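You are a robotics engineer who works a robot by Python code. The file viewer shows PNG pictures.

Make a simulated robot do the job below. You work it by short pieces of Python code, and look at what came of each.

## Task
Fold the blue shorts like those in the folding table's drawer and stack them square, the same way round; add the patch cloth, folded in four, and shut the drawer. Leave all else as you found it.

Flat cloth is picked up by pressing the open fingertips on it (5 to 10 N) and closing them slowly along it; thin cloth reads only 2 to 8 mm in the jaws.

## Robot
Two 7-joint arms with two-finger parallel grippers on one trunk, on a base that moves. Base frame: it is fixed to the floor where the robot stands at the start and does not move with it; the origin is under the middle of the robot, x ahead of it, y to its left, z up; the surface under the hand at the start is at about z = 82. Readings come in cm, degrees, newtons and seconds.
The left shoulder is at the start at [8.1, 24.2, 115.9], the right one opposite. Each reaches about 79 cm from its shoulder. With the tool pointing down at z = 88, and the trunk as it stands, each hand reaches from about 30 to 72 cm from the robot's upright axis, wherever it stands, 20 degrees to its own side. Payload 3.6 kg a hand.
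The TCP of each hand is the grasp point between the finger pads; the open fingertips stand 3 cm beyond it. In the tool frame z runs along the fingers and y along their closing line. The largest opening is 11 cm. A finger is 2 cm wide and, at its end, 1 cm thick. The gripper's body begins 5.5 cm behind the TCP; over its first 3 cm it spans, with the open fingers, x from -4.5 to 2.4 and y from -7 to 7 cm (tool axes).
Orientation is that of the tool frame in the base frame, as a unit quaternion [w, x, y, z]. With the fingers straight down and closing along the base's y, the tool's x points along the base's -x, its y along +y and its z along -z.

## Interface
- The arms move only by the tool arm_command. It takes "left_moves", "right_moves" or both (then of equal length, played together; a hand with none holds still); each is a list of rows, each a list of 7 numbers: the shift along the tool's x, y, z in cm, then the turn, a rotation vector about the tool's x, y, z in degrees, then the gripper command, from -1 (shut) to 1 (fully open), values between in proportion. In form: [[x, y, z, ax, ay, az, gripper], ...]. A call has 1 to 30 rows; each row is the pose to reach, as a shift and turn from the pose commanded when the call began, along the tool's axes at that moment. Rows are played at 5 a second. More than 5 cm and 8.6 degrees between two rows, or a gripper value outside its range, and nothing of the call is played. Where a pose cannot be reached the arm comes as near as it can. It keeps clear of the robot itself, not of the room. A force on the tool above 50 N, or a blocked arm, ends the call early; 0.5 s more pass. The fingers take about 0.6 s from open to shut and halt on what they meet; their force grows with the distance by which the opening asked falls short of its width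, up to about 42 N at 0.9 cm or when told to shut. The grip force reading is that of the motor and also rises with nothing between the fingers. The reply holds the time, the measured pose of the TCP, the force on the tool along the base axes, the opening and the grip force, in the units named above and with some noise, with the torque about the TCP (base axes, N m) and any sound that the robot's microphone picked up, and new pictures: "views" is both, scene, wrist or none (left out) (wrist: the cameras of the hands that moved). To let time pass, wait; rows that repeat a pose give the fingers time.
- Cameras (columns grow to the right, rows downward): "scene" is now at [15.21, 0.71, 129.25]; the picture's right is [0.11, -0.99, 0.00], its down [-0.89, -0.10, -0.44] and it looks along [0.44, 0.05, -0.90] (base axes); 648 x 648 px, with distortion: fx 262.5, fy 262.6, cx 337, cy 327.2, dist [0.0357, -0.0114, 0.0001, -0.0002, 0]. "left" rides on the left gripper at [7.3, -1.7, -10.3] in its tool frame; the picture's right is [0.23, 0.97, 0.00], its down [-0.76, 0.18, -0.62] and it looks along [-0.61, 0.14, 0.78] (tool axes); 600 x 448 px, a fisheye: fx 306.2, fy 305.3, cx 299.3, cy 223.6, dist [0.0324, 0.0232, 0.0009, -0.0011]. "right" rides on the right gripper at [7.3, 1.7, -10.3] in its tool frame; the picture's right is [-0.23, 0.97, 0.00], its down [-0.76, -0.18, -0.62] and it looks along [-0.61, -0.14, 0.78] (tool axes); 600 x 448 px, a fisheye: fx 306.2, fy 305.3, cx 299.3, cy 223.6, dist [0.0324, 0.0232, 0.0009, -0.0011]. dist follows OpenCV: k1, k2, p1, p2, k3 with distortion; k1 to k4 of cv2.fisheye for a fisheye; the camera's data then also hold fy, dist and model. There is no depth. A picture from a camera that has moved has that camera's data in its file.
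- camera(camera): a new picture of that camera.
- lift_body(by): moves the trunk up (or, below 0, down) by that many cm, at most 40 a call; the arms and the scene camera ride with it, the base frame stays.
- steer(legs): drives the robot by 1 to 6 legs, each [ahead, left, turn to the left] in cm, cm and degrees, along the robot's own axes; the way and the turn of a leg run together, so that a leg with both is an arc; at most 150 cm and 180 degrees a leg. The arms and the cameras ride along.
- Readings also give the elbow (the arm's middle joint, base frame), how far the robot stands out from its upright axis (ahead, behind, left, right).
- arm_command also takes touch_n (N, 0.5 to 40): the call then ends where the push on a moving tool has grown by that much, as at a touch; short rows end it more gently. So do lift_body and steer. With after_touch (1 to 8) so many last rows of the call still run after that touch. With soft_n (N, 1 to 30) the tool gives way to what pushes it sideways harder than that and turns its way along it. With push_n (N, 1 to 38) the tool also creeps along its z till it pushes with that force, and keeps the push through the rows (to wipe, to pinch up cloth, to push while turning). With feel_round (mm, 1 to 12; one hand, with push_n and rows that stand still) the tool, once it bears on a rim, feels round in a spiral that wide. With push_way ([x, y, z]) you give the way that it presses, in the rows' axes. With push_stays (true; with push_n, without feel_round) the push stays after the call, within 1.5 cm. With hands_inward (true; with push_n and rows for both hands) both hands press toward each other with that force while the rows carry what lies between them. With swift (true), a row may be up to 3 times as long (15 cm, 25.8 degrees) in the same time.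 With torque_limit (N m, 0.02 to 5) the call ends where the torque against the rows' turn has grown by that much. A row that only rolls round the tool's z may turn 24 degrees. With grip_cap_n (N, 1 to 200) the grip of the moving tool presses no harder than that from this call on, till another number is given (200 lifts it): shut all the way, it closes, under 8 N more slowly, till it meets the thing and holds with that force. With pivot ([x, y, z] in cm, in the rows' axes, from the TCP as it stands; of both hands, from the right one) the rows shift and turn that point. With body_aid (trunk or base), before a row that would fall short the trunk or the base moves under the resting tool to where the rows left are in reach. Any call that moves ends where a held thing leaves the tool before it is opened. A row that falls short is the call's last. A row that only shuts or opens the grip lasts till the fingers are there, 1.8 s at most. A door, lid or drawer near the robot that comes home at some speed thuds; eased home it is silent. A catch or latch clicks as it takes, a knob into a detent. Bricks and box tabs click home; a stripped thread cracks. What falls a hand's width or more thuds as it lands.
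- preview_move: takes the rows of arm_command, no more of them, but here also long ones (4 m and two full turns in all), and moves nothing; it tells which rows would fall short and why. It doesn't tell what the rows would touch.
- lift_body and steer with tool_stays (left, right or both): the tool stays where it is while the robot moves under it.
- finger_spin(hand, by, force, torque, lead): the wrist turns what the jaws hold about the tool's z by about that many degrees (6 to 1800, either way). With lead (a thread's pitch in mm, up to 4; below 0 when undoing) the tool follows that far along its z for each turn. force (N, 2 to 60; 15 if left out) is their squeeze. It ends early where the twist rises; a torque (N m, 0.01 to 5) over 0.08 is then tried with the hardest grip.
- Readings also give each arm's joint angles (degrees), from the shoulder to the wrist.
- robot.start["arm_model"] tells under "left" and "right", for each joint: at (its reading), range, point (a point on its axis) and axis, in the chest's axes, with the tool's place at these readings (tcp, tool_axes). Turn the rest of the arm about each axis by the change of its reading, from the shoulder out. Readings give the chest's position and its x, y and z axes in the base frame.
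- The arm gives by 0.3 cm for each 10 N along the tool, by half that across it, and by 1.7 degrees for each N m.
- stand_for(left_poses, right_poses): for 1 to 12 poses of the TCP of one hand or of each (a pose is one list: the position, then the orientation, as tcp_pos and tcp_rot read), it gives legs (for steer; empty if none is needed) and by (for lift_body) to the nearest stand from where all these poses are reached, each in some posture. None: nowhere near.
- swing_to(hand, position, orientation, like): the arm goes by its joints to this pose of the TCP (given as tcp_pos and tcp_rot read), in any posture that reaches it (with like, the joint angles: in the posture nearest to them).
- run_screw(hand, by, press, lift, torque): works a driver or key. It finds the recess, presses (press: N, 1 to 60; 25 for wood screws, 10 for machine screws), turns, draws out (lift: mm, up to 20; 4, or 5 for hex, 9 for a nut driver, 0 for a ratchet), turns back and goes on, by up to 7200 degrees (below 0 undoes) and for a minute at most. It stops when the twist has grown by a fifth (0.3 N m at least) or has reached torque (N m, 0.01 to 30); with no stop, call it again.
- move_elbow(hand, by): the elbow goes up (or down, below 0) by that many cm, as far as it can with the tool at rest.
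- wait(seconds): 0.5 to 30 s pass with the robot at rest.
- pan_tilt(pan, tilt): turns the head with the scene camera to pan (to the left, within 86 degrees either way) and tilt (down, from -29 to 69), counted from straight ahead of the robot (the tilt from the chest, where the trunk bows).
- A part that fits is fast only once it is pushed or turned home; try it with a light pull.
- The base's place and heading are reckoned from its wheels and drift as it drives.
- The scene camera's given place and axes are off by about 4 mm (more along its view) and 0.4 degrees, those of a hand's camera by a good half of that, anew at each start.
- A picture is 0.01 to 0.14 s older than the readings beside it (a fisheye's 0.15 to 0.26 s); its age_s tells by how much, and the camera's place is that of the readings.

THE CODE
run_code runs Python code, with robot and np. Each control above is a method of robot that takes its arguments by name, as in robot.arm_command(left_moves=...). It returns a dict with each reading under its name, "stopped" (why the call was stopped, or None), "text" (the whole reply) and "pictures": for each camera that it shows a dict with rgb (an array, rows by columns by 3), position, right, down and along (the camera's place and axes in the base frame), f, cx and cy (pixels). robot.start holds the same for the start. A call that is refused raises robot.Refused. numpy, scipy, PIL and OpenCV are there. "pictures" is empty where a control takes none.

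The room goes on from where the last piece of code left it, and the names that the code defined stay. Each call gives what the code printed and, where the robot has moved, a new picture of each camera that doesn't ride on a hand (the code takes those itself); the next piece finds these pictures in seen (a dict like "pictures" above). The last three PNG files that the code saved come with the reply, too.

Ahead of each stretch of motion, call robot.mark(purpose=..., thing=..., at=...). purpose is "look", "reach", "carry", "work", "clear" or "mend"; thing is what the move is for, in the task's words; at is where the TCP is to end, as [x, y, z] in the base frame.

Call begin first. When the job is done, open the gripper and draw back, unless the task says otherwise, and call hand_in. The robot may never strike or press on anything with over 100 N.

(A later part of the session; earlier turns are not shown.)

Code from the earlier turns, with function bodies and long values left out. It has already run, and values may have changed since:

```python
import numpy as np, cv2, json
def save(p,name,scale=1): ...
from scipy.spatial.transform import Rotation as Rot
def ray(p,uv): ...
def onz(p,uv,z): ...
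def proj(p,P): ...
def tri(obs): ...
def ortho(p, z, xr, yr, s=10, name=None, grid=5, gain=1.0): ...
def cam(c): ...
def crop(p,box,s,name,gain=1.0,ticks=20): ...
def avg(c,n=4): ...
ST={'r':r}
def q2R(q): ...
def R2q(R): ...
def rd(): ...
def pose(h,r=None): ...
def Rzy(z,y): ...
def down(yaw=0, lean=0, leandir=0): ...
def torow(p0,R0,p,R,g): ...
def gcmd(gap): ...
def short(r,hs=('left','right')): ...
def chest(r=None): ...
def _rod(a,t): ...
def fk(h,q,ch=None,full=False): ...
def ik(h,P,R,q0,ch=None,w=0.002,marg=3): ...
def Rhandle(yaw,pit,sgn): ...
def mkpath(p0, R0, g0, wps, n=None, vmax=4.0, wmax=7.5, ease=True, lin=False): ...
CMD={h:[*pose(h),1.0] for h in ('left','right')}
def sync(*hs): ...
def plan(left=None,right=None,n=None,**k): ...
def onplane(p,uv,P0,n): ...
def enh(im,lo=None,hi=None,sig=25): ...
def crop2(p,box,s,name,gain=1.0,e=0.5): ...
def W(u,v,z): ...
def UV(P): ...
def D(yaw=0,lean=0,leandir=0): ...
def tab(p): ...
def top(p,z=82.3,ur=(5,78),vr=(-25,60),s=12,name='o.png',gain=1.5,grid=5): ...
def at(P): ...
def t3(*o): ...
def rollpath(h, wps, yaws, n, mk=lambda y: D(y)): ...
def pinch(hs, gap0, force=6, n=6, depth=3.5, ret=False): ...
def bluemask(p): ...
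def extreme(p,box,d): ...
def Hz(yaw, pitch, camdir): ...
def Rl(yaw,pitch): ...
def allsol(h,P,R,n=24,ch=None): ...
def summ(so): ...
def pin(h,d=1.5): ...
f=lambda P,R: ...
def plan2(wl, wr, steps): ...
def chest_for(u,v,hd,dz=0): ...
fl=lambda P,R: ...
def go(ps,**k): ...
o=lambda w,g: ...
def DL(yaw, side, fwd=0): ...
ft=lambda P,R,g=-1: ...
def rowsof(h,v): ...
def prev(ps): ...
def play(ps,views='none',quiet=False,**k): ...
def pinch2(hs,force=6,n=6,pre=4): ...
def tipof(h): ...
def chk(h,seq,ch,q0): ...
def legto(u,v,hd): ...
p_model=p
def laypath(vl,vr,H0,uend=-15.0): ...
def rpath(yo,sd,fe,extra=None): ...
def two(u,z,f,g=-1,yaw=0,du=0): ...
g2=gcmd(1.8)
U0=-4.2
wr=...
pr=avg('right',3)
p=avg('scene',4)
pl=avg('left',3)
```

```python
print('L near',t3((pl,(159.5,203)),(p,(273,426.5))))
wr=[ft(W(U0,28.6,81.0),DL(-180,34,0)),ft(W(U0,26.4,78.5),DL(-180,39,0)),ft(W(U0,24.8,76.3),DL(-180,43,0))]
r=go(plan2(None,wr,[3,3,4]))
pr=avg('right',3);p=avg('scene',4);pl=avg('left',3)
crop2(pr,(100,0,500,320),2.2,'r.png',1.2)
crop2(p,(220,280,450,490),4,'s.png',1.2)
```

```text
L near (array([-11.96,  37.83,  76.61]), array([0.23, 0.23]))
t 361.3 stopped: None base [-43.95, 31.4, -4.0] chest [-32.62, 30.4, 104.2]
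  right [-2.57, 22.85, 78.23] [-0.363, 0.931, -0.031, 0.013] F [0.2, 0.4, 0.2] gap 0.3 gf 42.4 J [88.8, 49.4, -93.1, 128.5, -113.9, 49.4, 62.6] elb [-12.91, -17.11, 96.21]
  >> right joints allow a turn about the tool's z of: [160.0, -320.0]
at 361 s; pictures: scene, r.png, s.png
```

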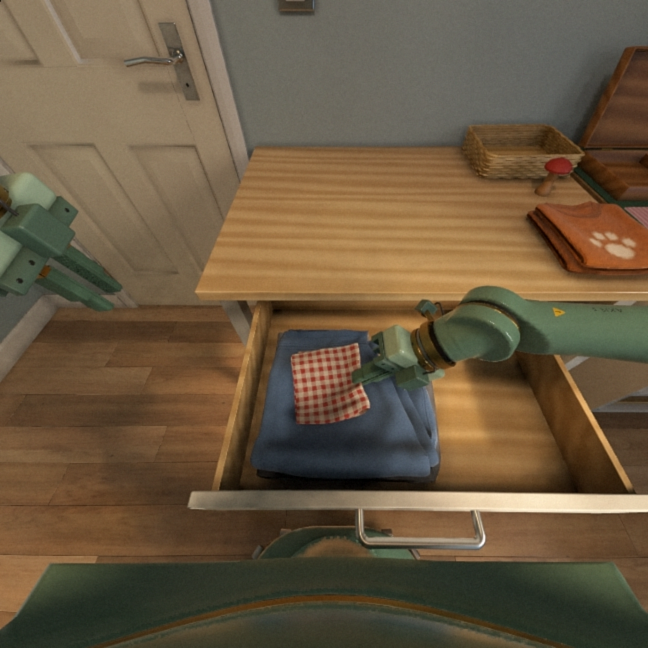

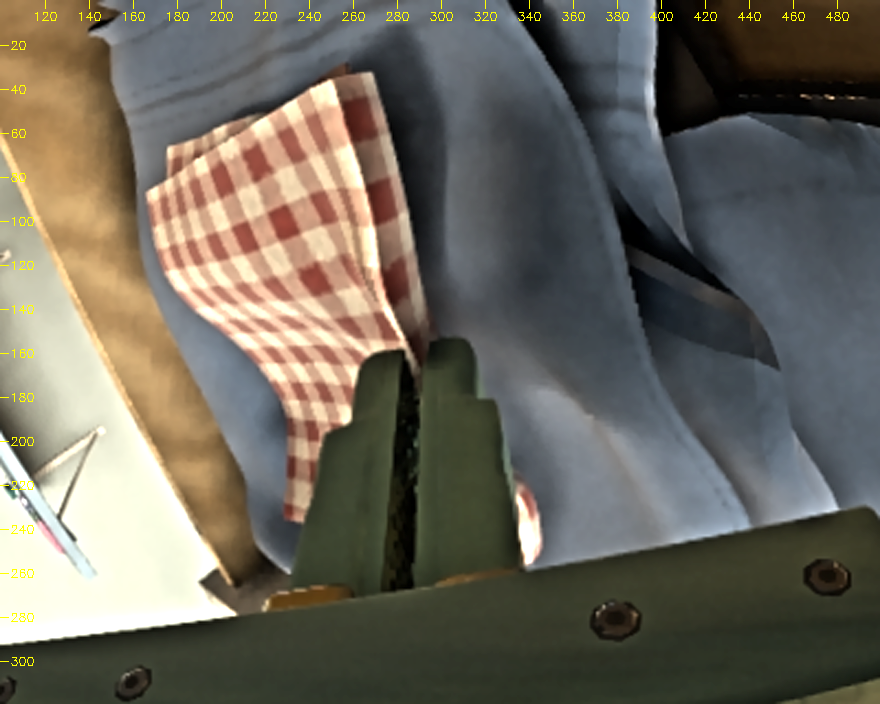

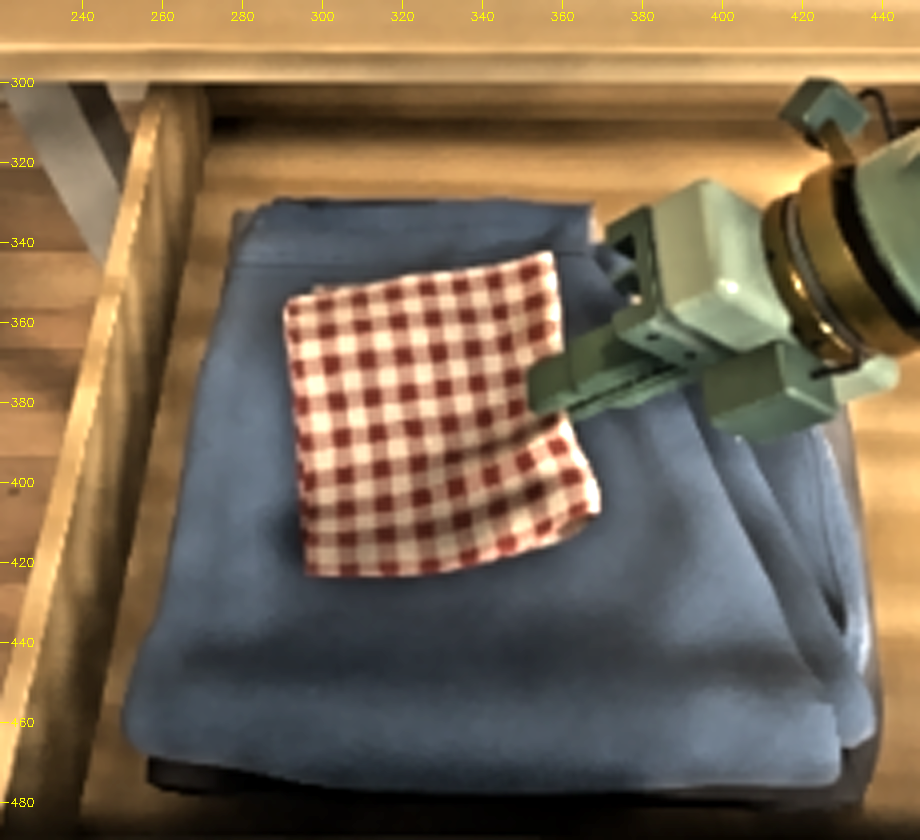

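```python
top(p,76,(-22,12),(8,46),22,'o.png',1.2,2)
print(np.round(UV(onz(p,np.array([(290,354),(357,342.5),(369,407),(296,423.5)]),76.2)),1))
```

```text
[[  1.1  36.6  76.2]
 [  3.6  24.2  76.2]
 [ -8.7  22.9  76.2]
 [-11.2  34.3  76.2]]
at 361 s; pictures: o.png
```

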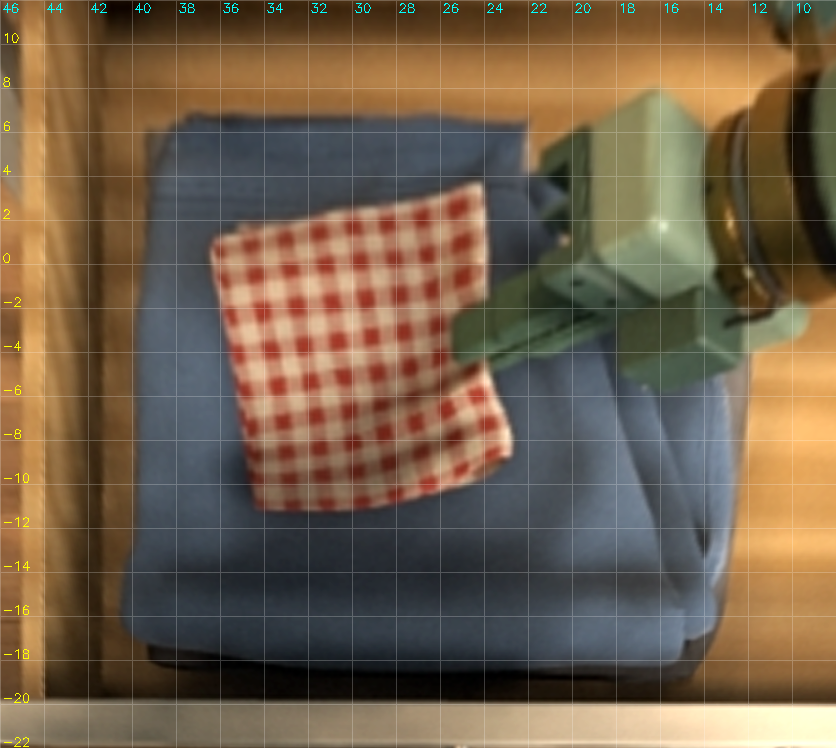

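```python
Rq=lambda a,s: Rot.from_euler('z',a,degrees=True)*DL(-180,s,0)
r=go(plan2(None,[ft(W(-5.7,23.9,76.3),Rq(-9,43))],[5]),quiet=True)
print(r['right_force'])
robot.mark(purpose='clear',thing="patch cloth",at=at(W(-8,16,85)))
wr=[ft(W(-5.7,23.6,76.9),Rq(-9,43),g2),ft(W(-6.1,21.0,78.0),Rq(-9,41),g2),ft(W(-7,17.5,82.5),Rq(-6,30),g2)]
r=go(plan2(None,wr,[3,3,3]))
pr=avg('right',3);p=avg('scene',5);pl=avg('left',3)
crop2(pr,(60,0,460,320),2.2,'r.png',1.2)
top(p,76,(-22,12),(8,46),22,'o.png',1.2,2)
crop2(pl,(90,130,330,300),3.6,'l.png',1.2)
```

```text
[-0.1, 0.1, -0.3]
t 364.9 stopped: None base [-43.95, 31.4, -4.0] chest [-32.6, 30.4, 104.18]
  right [-5.98, 16.39, 84.81] [-0.259, 0.962, -0.081, 0.023] F [0.3, 0.0, -0.3] gap 1.78 gf 0.1 J [103.1, 60.0, -90.7, 142.5, -113.3, 69.1, 68.8] elb [-16.3, -20.63, 102.1]
  >> right joints allow a turn about the tool's z of: [110.0, -250.0]
at 365 s; pictures: scene, r.png, o.png, l.png
```

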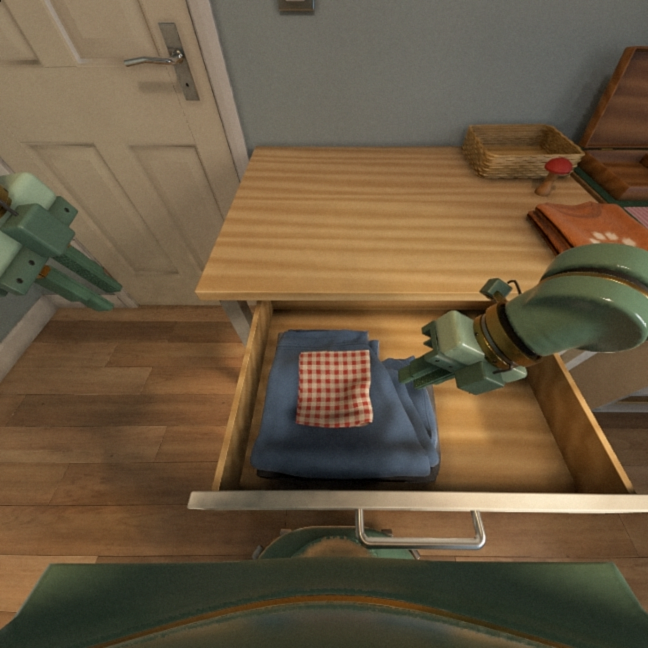

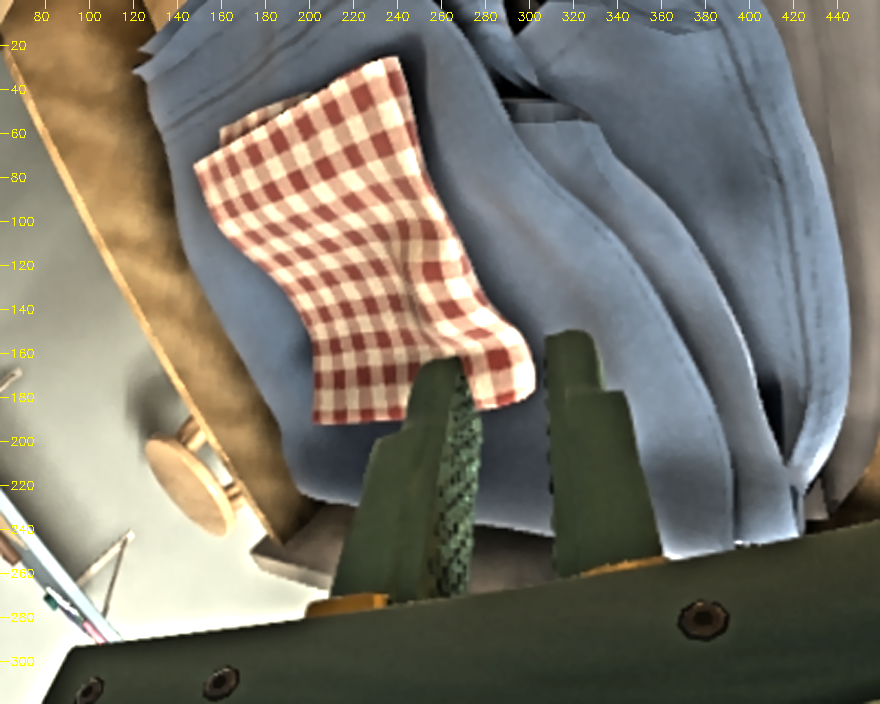

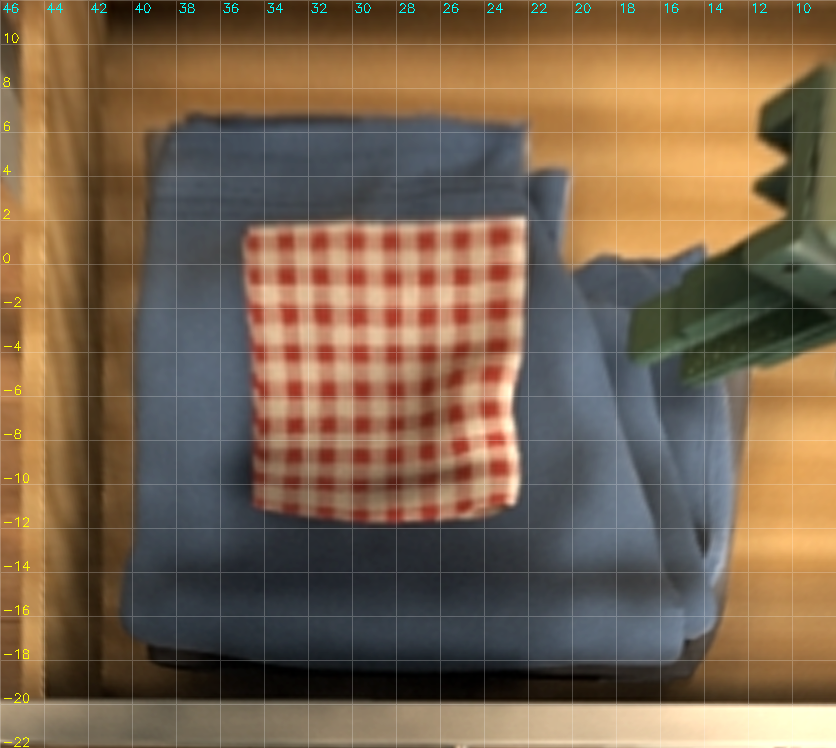

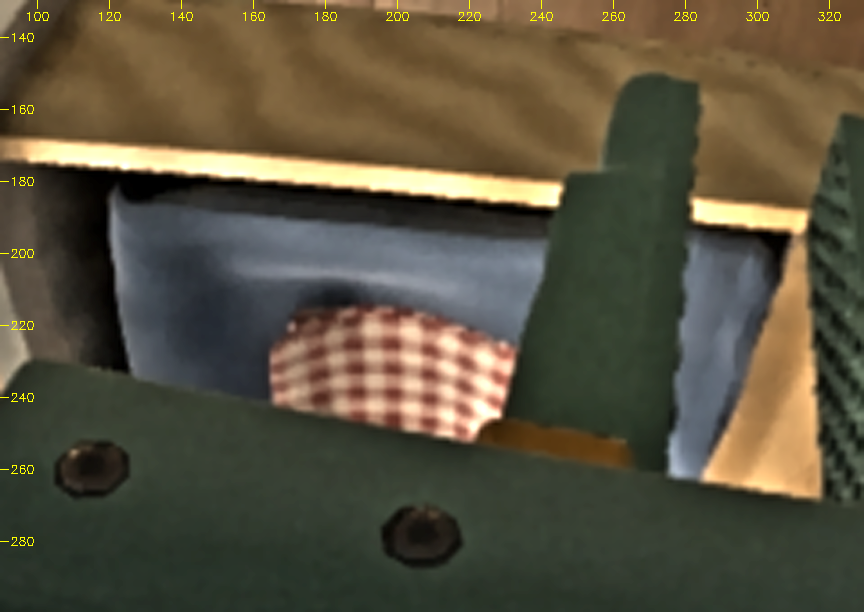

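```python
cs={'far-left':((1.55,34.95),(148,73)),'far-right':((2.15,22.1),(240,26)),'near-right':((-10.9,22.5),(302,177)),'near-left':((-11,34.5),(202,192))}
for k,(a,b) in cs.items():
    q=proj(p,np.array([W(a[0],a[1],76)]))[0]
    print(k,t3((p,tuple(q)),(pr,b)))
q=proj(p,np.array([W(-11,34.5,76)]))[0];print('near-left L',t3((p,tuple(q)),(pl,(164.5,227))))
crop2(p,(230,280,450,500),4.3,'s.png',1.2)
print(UV(p['position']))
```

```text
far-left (array([ 1.29, 34.88, 76.4 ]), array([0.02, 0.02]))
far-right (array([ 1.29, 22.17, 77.04]), array([0.21, 0.21]))
near-right (array([-10.91,  22.48,  75.96]), array([0.02, 0.02]))
near-left (array([-11.49,  34.23,  77.49]), array([0.07, 0.07]))
near-left L (array([-11.54,  34.32,  77.47]), array([0.12, 0.12]))
[-23.07  28.05 117.95]
at 365 s; pictures: s.png
```

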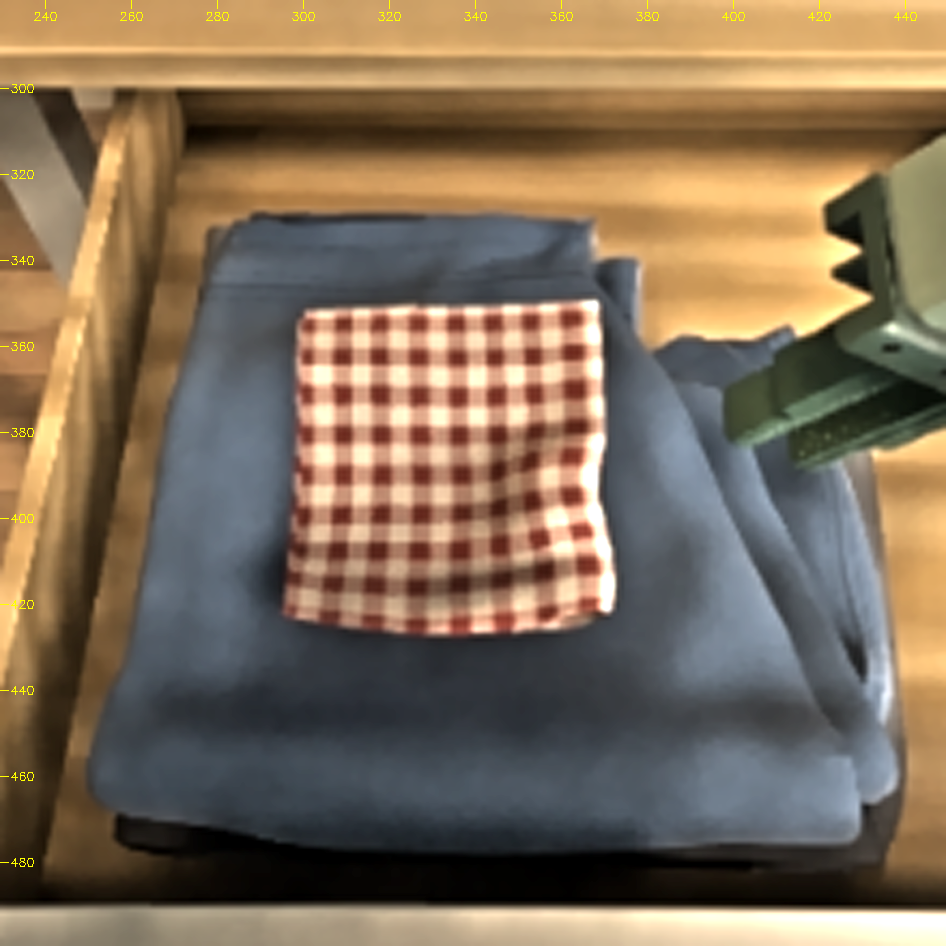

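```python
p_low=p
robot.mark(purpose='reach',thing="folding table's drawer",at=at(W(-25,5,77)))
r=robot.lift_body(by=21,tool_stays='both'); short(r); sync()
print(UV(tipof('right')))
p=avg('scene',5)
top(p,79,(-32,16),(-16,50),13,'o.png',1.2,2)
gs=-1
wr=[ft(W(-15,10,84),DL(-180,18,-5),gcmd(1)),ft(W(-25.2,5.5,82),DL(-180,8,-10),gs),ft(W(-26,5,78),DL(-180,3,-3),gs),ft(W(-25,5,73.5),DL(-180,0,5),gs)]
push=[ft(W(u,5,73.3),DL(-180,0,f),gs) for u,f in [(-22,8),(-12,22),(0,45),(10,63),(15.5,66)]]
print(prev(plan2(None,wr+push,[4,4,2,2,2,3,4,4,2])))
```

```text
t 368.5 stopped: None base [-43.95, 31.4, -4.0] chest [-40.13, 30.97, 125.1]
  left [3.56, 57.24, 95.5] [0.099, 0.73, 0.676, -0.006] F [-0.4, 0.4, 0.1] gap 1.78 gf 0.0 J [77.9, 63.5, -88.2, 109.6, 100.5, -80.5, -20.0] elb [-18.79, 80.29, 119.99]
  right [-6.03, 16.36, 84.71] [-0.258, 0.963, -0.081, 0.023] F [0.1, -0.1, 0.2] gap 1.78 gf 0.1 J [71.4, 46.3, -105.8, 108.0, -118.0, 42.4, 57.5] elb [-20.31, -15.42, 114.6]
[-7.   17.39 82.11]
right hand would fall short: row 11, 12, 13, 14, 15, 16, 17, 18, 19, 20, 21, 22, 23, 24, 25, 26, 27 (row 11: joint 5 at its end (1 is at the shoulder); short by 2.2 cm and 3.0 degrees; another posture of the arm reaches the last pose; with body_aid the robot looks for a place from which the rows are in reach)
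at 369 s; pictures: scene, o.png
```

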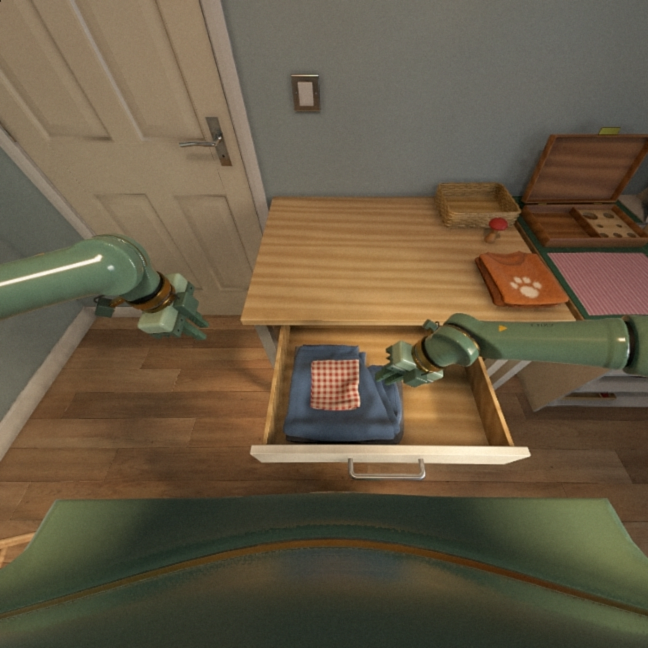

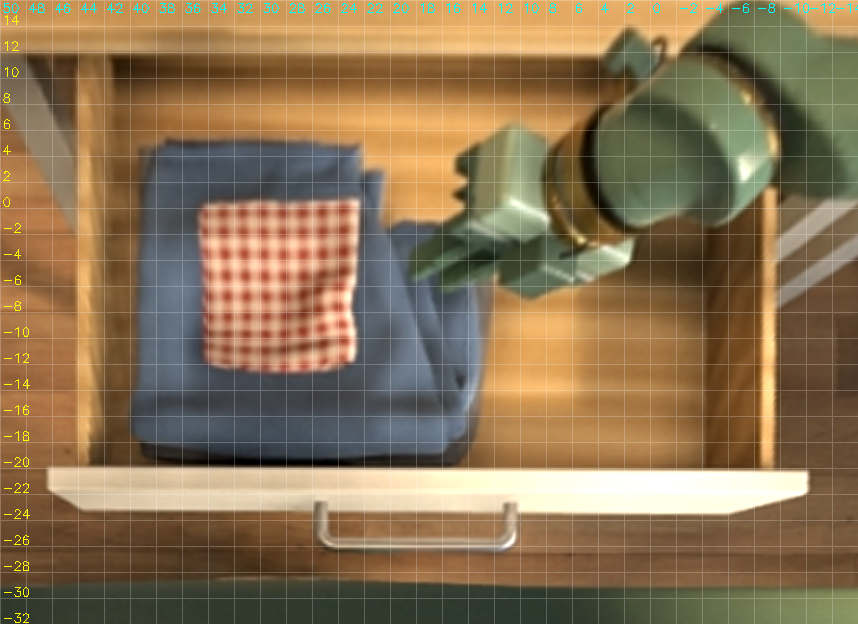

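```python
def lpush(v,yaw,sd,fe):
    wl=[ft(W(-12,50,88),DL(270+(yaw-270)*0.4,-8,4),gcmd(1)),ft(W(-25.2,v+4,82.5),DL(270+(yaw-270)*0.9,sd,-4),-1),ft(W(-26,v+0.5,78),DL(yaw,sd,0),-1),ft(W(-25.2,v,73.5),DL(yaw,sd,5),-1)]
    push=[ft(W(u,v,73.3),DL(yaw,sd*k,f),-1) for u,f,k in [(-22,8,1),(-12,22,.7),(0,45,.3),(10,fe-3,0),(15.5,fe,0)]]
    return wl,push
for v,yaw,sd,fe in [(31,270,-8,76),(31,180,-8,66),(35,270,-8,76),(35,180,-8,66),(31,270,-16,76)]:
    wl,push=lpush(v,yaw,sd,fe)
    ps=plan2(wl+push,None,[5,6,2,2,2,3,4,4,2]);print(v,yaw,sd,fe,prev(ps)[:200])
    q0=np.array(ST['r']['left_joint angles']);o=[]
    for w in ps['left']:
        q0,e=ik('left',w[0],w[1],q0);o.append(np.round(q0).astype(int))
    print([o[i].tolist() for i in (10,14,19,23,29)])
```

```text
31 270 -8 76 left hand would fall short: row 30 (row 30: the arm is stretched; short by 1.9 cm and 1.0 degrees; the last pose is in reach with the trunk moved by -10.0 cm; with body_aid the robot looks for a place
[[58, 32, -103, 131, 74, -95, 43], [47, 22, -109, 115, 52, -90, 43], [53, 20, -107, 103, 42, -86, 38], [54, 13, -109, 85, 21, -82, 43], [45, -15, -117, 11, -21, -54, 69]]
31 180 -8 66 every row is in reach
[[60, 32, -106, 131, 74, -93, -37], [50, 21, -113, 115, 52, -87, -44], [56, 19, -111, 103, 43, -85, -49], [56, 13, -113, 85, 23, -82, -44], [53, -9, -121, 29, 0, -56, -33]]
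35 270 -8 76 every row is in reach
[[57, 41, -103, 135, 72, -92, 37], [46, 30, -108, 119, 49, -87, 39], [51, 27, -105, 108, 39, -84, 35], [52, 21, -106, 90, 17, -80, 40], [46, -9, -118, 18, -21, -58, 72]]
35 180 -8 66 every row is in reach
[[60, 40, -106, 135, 71, -90, -43], [49, 29, -112, 119, 49, -85, -48], [54, 27, -109, 108, 40, -82, -52], [54, 20, -110, 90, 18, -80, -47], [54, 1, -115, 41, -5, -59, -34]]
31 270 -16 76 left hand would fall short: row 30 (row 30: the arm is stretched; short by 1.9 cm and 1.0 degrees; the last pose is in reach with the trunk moved by -10.0 cm; with body_aid the robot looks for a place
[[53, 39, -101, 133, 66, -84, 33], [42, 29, -105, 117, 43, -78, 34], [48, 25, -102, 105, 36, -78, 31], [49, 16, -103, 86, 15, -78, 36], [45, -15, -112, 11, -26, -54, 68]]
at 369 s; pictures: scene
```

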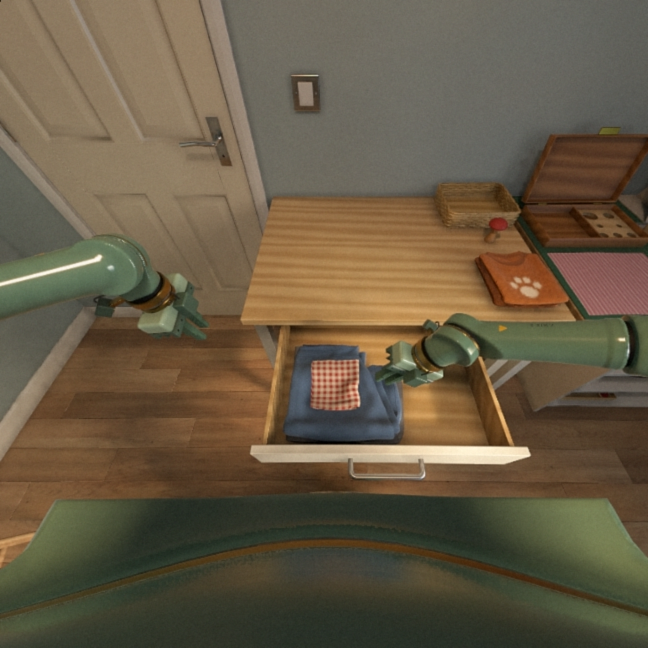

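```python
v=33
wl,push=lpush(v,180,-8,65)
Rr=CMD['right'][1]
wr=[ft(W(-7,11,88),DL(-183,20,0),gcmd(4)),ft(W(-6,0,95),DL(-180,10,0),gcmd(8))]; wr+= [wr[-1]]*2
robot.mark(purpose='reach',thing="folding table's drawer",at=at(W(-25.4,v,76.5)))
r=go(plan2(wl,wr,[5,7,2,2]))
if r and not r['stopped']:
    robot.mark(purpose='work',thing="folding table's drawer",at=at(W(12,v,74.5)))
    push=[ft(W(u,v,73.3),DL(180,-8*k,f),-1) for u,f,k in [(-22.8,7,1),(-19,12,.9),(-10,25,.6),(-1,42,.3),(2.5,49,.2)]]
    r=go(plan2(push,None,[3,3,4,4,3]))
p=avg('scene',5);pr=avg('right',3)
crop2(p,(220,270,560,440),2.8,'s.png',1.3)
crop2(pr,(0,0,600,448),1.5,'r.png',1.2)
```

```text
t 372.1 stopped: None base [-43.95, 31.4, -4.0] chest [-40.16, 30.94, 125.17]
  left [-22.97, 35.13, 76.43] [0.068, 0.996, -0.038, 0.042] F [0.0, 0.2, 0.0] gap 0.0 gf 32.5 J [48.9, 25.4, -111.4, 116.9, 50.7, -87.4, -46.9] elb [-16.29, 64.39, 102.99]
  right [-6.01, -0.1, 98.11] [-0.084, 0.996, -0.035, 0.003] F [0.0, 0.0, -0.3] gap 7.96 gf 0.2 J [100.3, 66.3, -111.7, 117.7, -112.1, 78.4, 27.5] elb [-26.89, -21.8, 125.2]
  >> left joints allow a turn about the tool's z of: [150.0, -290.0]
  >> right joints allow a turn about the tool's z of: [150.0, -200.0]
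t 375.9 stopped: None base [-43.94, 31.4, -4.0] chest [-40.14, 30.92, 125.14]
  left [2.65, 33.07, 75.37] [0.026, 0.908, -0.036, 0.417] F [-2.8, -0.2, 0.1] gap 0.0 gf 32.7 J [54.6, 14.6, -110.8, 82.2, 16.3, -79.7, -44.6] elb [-13.49, 58.5, 104.01]
  >> left joints allow a turn about the tool's z of: [150.0, -240.0]
at 376 s; pictures: scene, s.png, r.png
```

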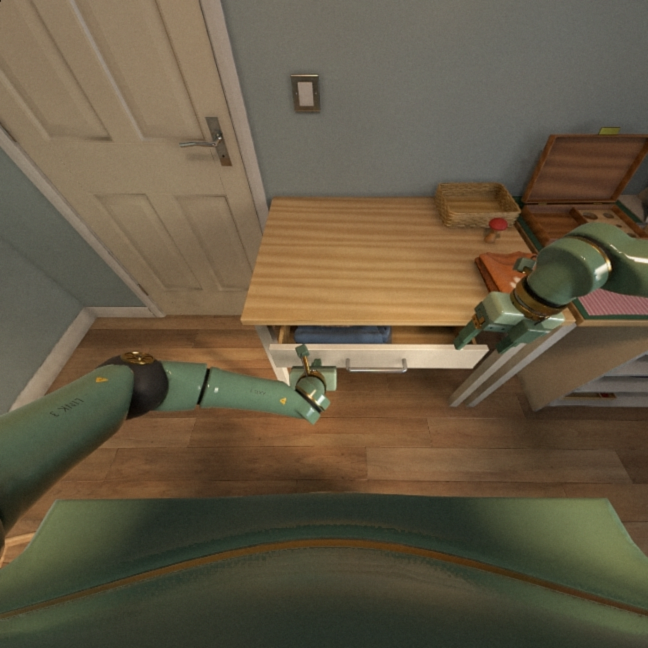

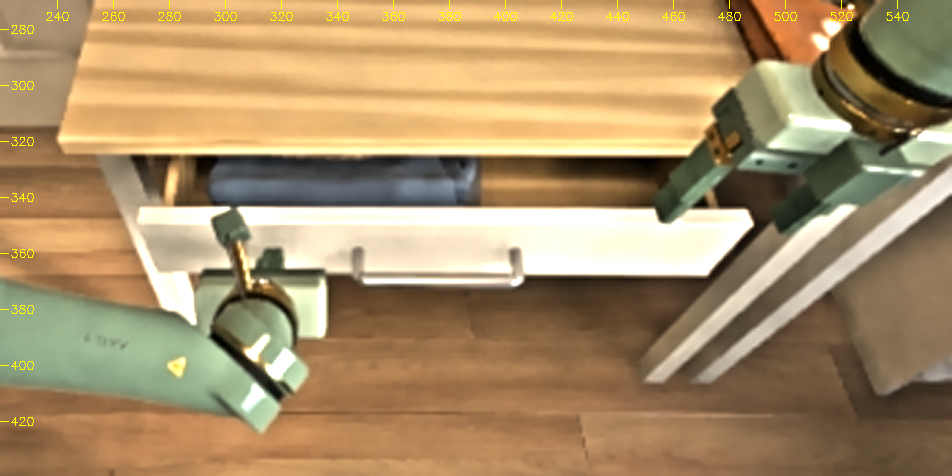

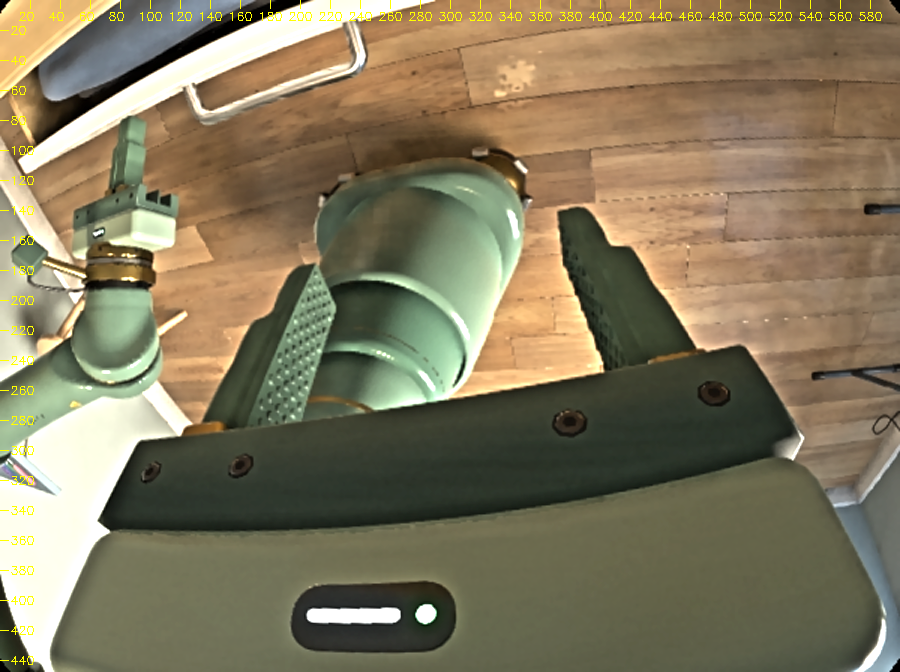

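```python
pl=avg('left',3); crop2(pl,(0,0,600,300),1.6,'l0.png',1.2)
push=[ft(W(7,v,73.1),DL(180,0,60),-1),ft(W(11.6,v,73),DL(180,0,66),-1)]
r=go(plan2(push,None,[3,4]))
Rf=DL(180,0,66)
ps={'left':[ft(W(u,v,73),Rf,-1) for u in np.arange(12.0,16.3,0.35)]}
print(prev(ps))
r=play(ps,touch_n=11)
print(UV(tipof('left')))
p=avg('scene',5);pl=avg('left',3)
crop2(p,(220,270,560,440),2.8,'s.png',1.3)
crop2(pl,(0,0,600,448),1.6,'l.png',1.2)
```

```text
t 377.9 stopped: None base [-43.94, 31.4, -4.0] chest [-40.13, 30.92, 125.13]
  left [11.19, 32.38, 74.28] [0.017, 0.839, -0.028, 0.544] F [-3.5, -0.4, 0.0] gap 0.0 gf 32.8 J [52.1, 2.6, -113.4, 50.9, -3.0, -69.0, -34.3] elb [-14.69, 52.11, 102.59]
  >> left joints allow a turn about the tool's z of: [150.0, -240.0]
every row is in reach
t 380.9 stopped: stopped in row 13 (left hand): the force on the tool changed by as much as was asked; the commanded pose now lies on the row's line, as far along as the tool got base [-43.93, 31.39, -4.0] chest [-40.19, 30.93, 125.14]
  left [14.84, 32.11, 74.32] [0.017, 0.838, -0.029, 0.544] F [-2.7, 0.9, 0.3] gap 0.0 gf 32.3 J [52.6, -3.3, -114.6, 36.1, -5.3, -57.8, -35.1] elb [-14.99, 48.9, 103.0]
  >> left joints allow a turn about the tool's z of: [150.0, -230.0]
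  >> heard: thud
  >> stopped in row 13 (left hand): the force on the tool changed by as much as was asked; the commanded pose now lies on the row's line, as far along as the tool got
[15.3  33.08 73.1 ]
at 381 s; pictures: scene, l0.png, s.png, l.png
```

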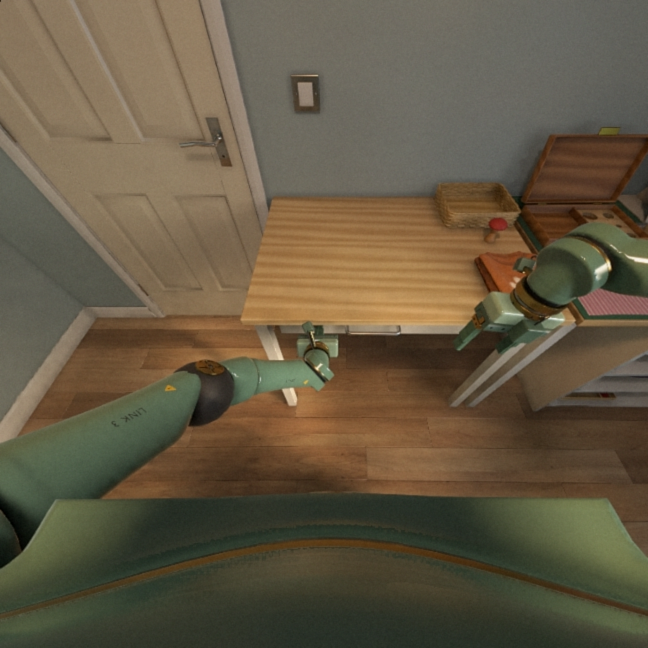

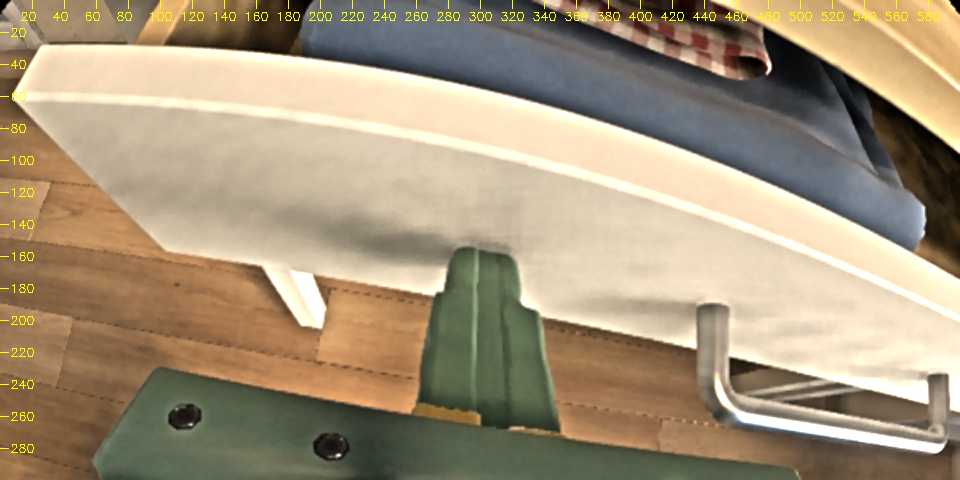

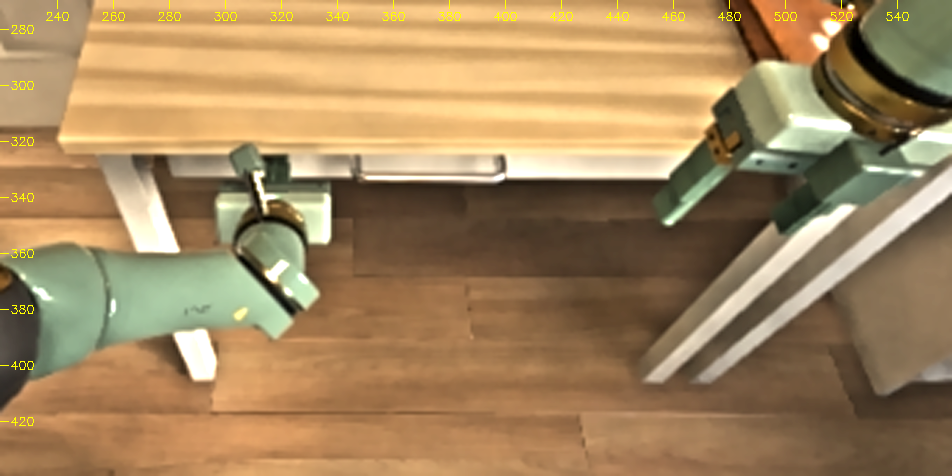

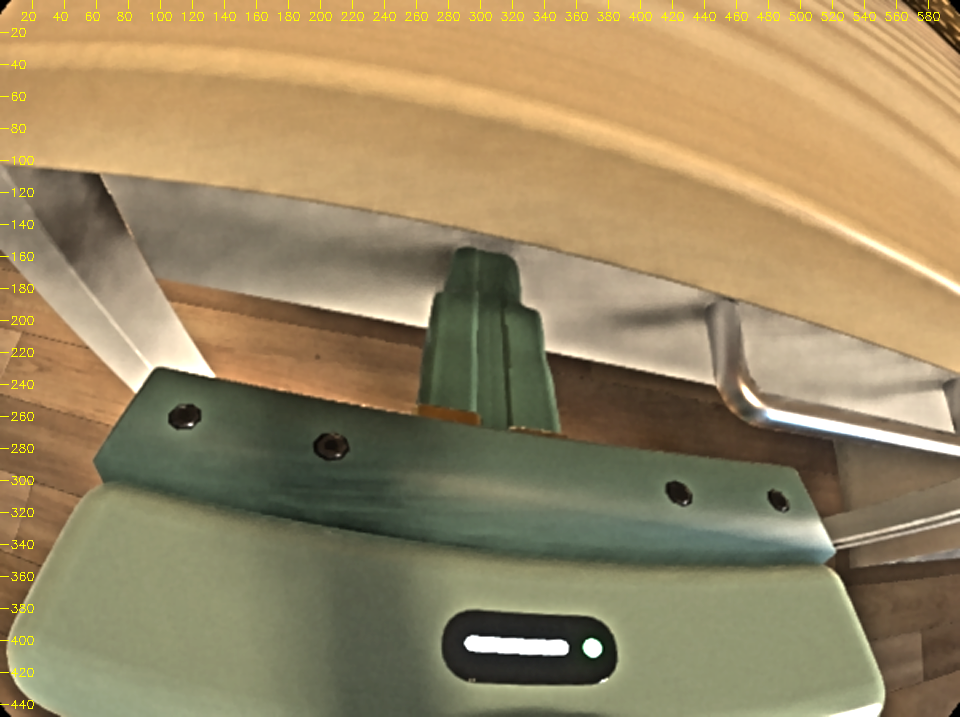

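```python
robot.mark(purpose='clear',thing="folding table's drawer",at=at(W(-8,40,85)))
wl=[ft(W(10,v,74),DL(180,0,64),-1),ft(W(1,35,77.5),DL(180,-2,52),gcmd(4)),ft(W(-6,42,84),DL(180,-5,36),gcmd(8))]
r=go(plan2(wl,None,[3,4,5]))
p=avg('scene',6);pl=avg('left',3)
top(p,73.75,(0,25),(-15,55),13,'o.png',1.4,2)
crop2(p,(220,100,648,440),2.3,'s.png',1.2)
crop2(pl,(0,0,600,448),1.6,'l.png',1.2)
```

```text
t 383.8 stopped: None base [-43.95, 31.4, -4.0] chest [-40.14, 30.95, 125.1]
  left [-4.76, 42.79, 86.36] [0.051, 0.949, -0.048, 0.309] F [1.2, -0.7, -0.3] gap 7.96 gf 0.0 J [60.6, 43.4, -104.2, 125.8, 34.6, -89.6, -54.7] elb [-15.39, 72.8, 110.3]
  >> left joints allow a turn about the tool's z of: [150.0, -300.0]
at 384 s; pictures: scene, o.png, s.png, l.png
```

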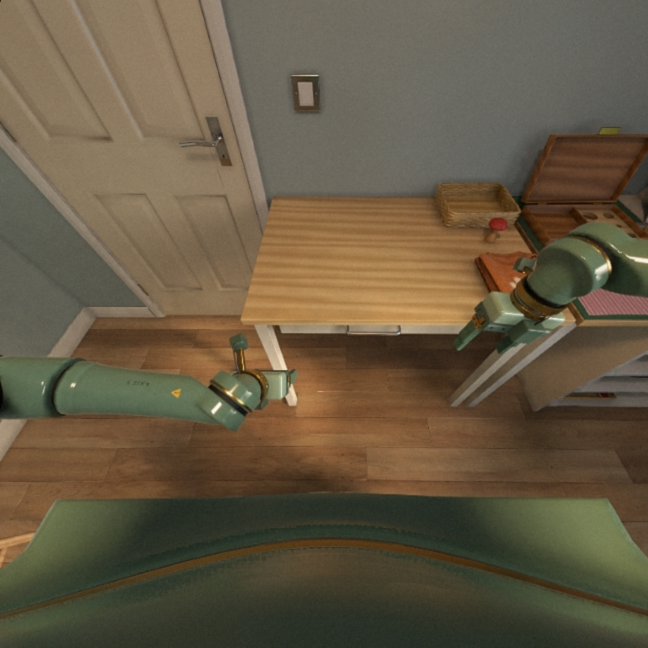

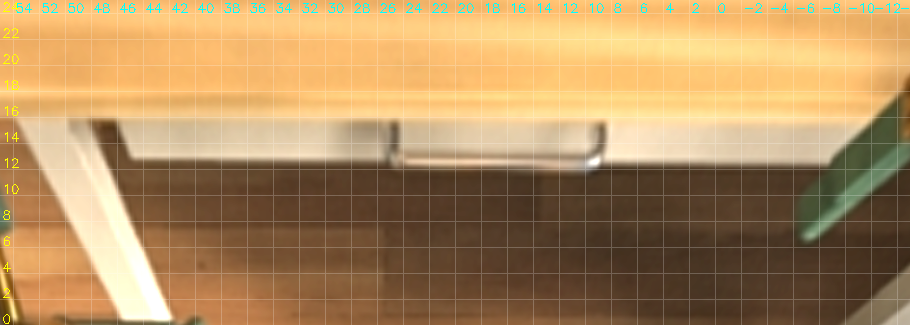

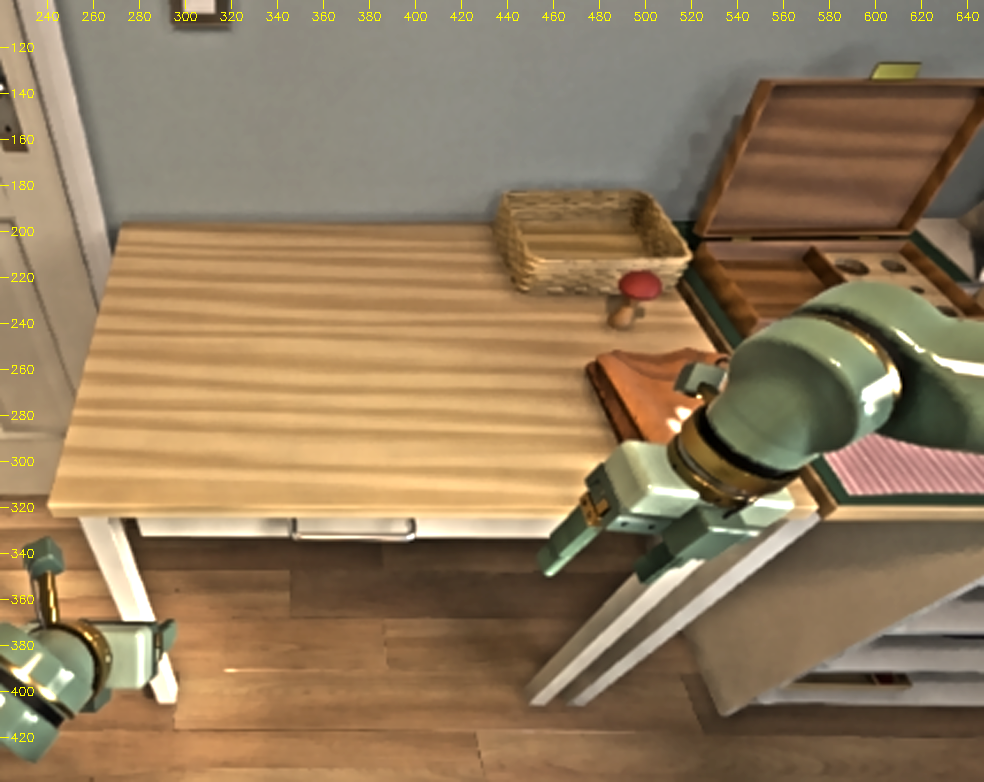

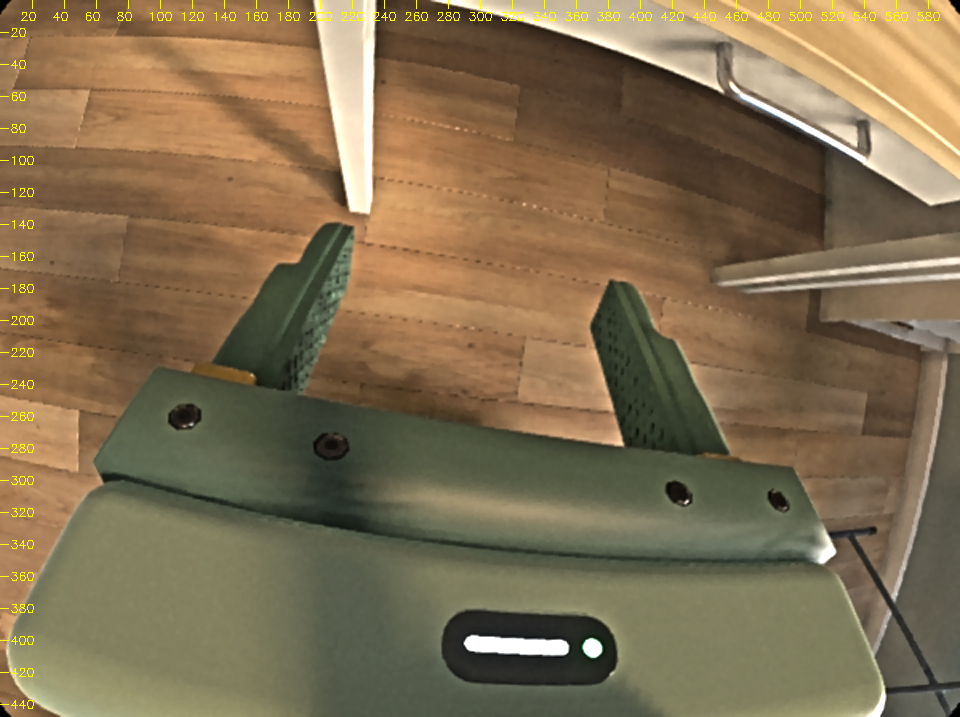

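Request:
hand_in()

```text
Handed in.
```

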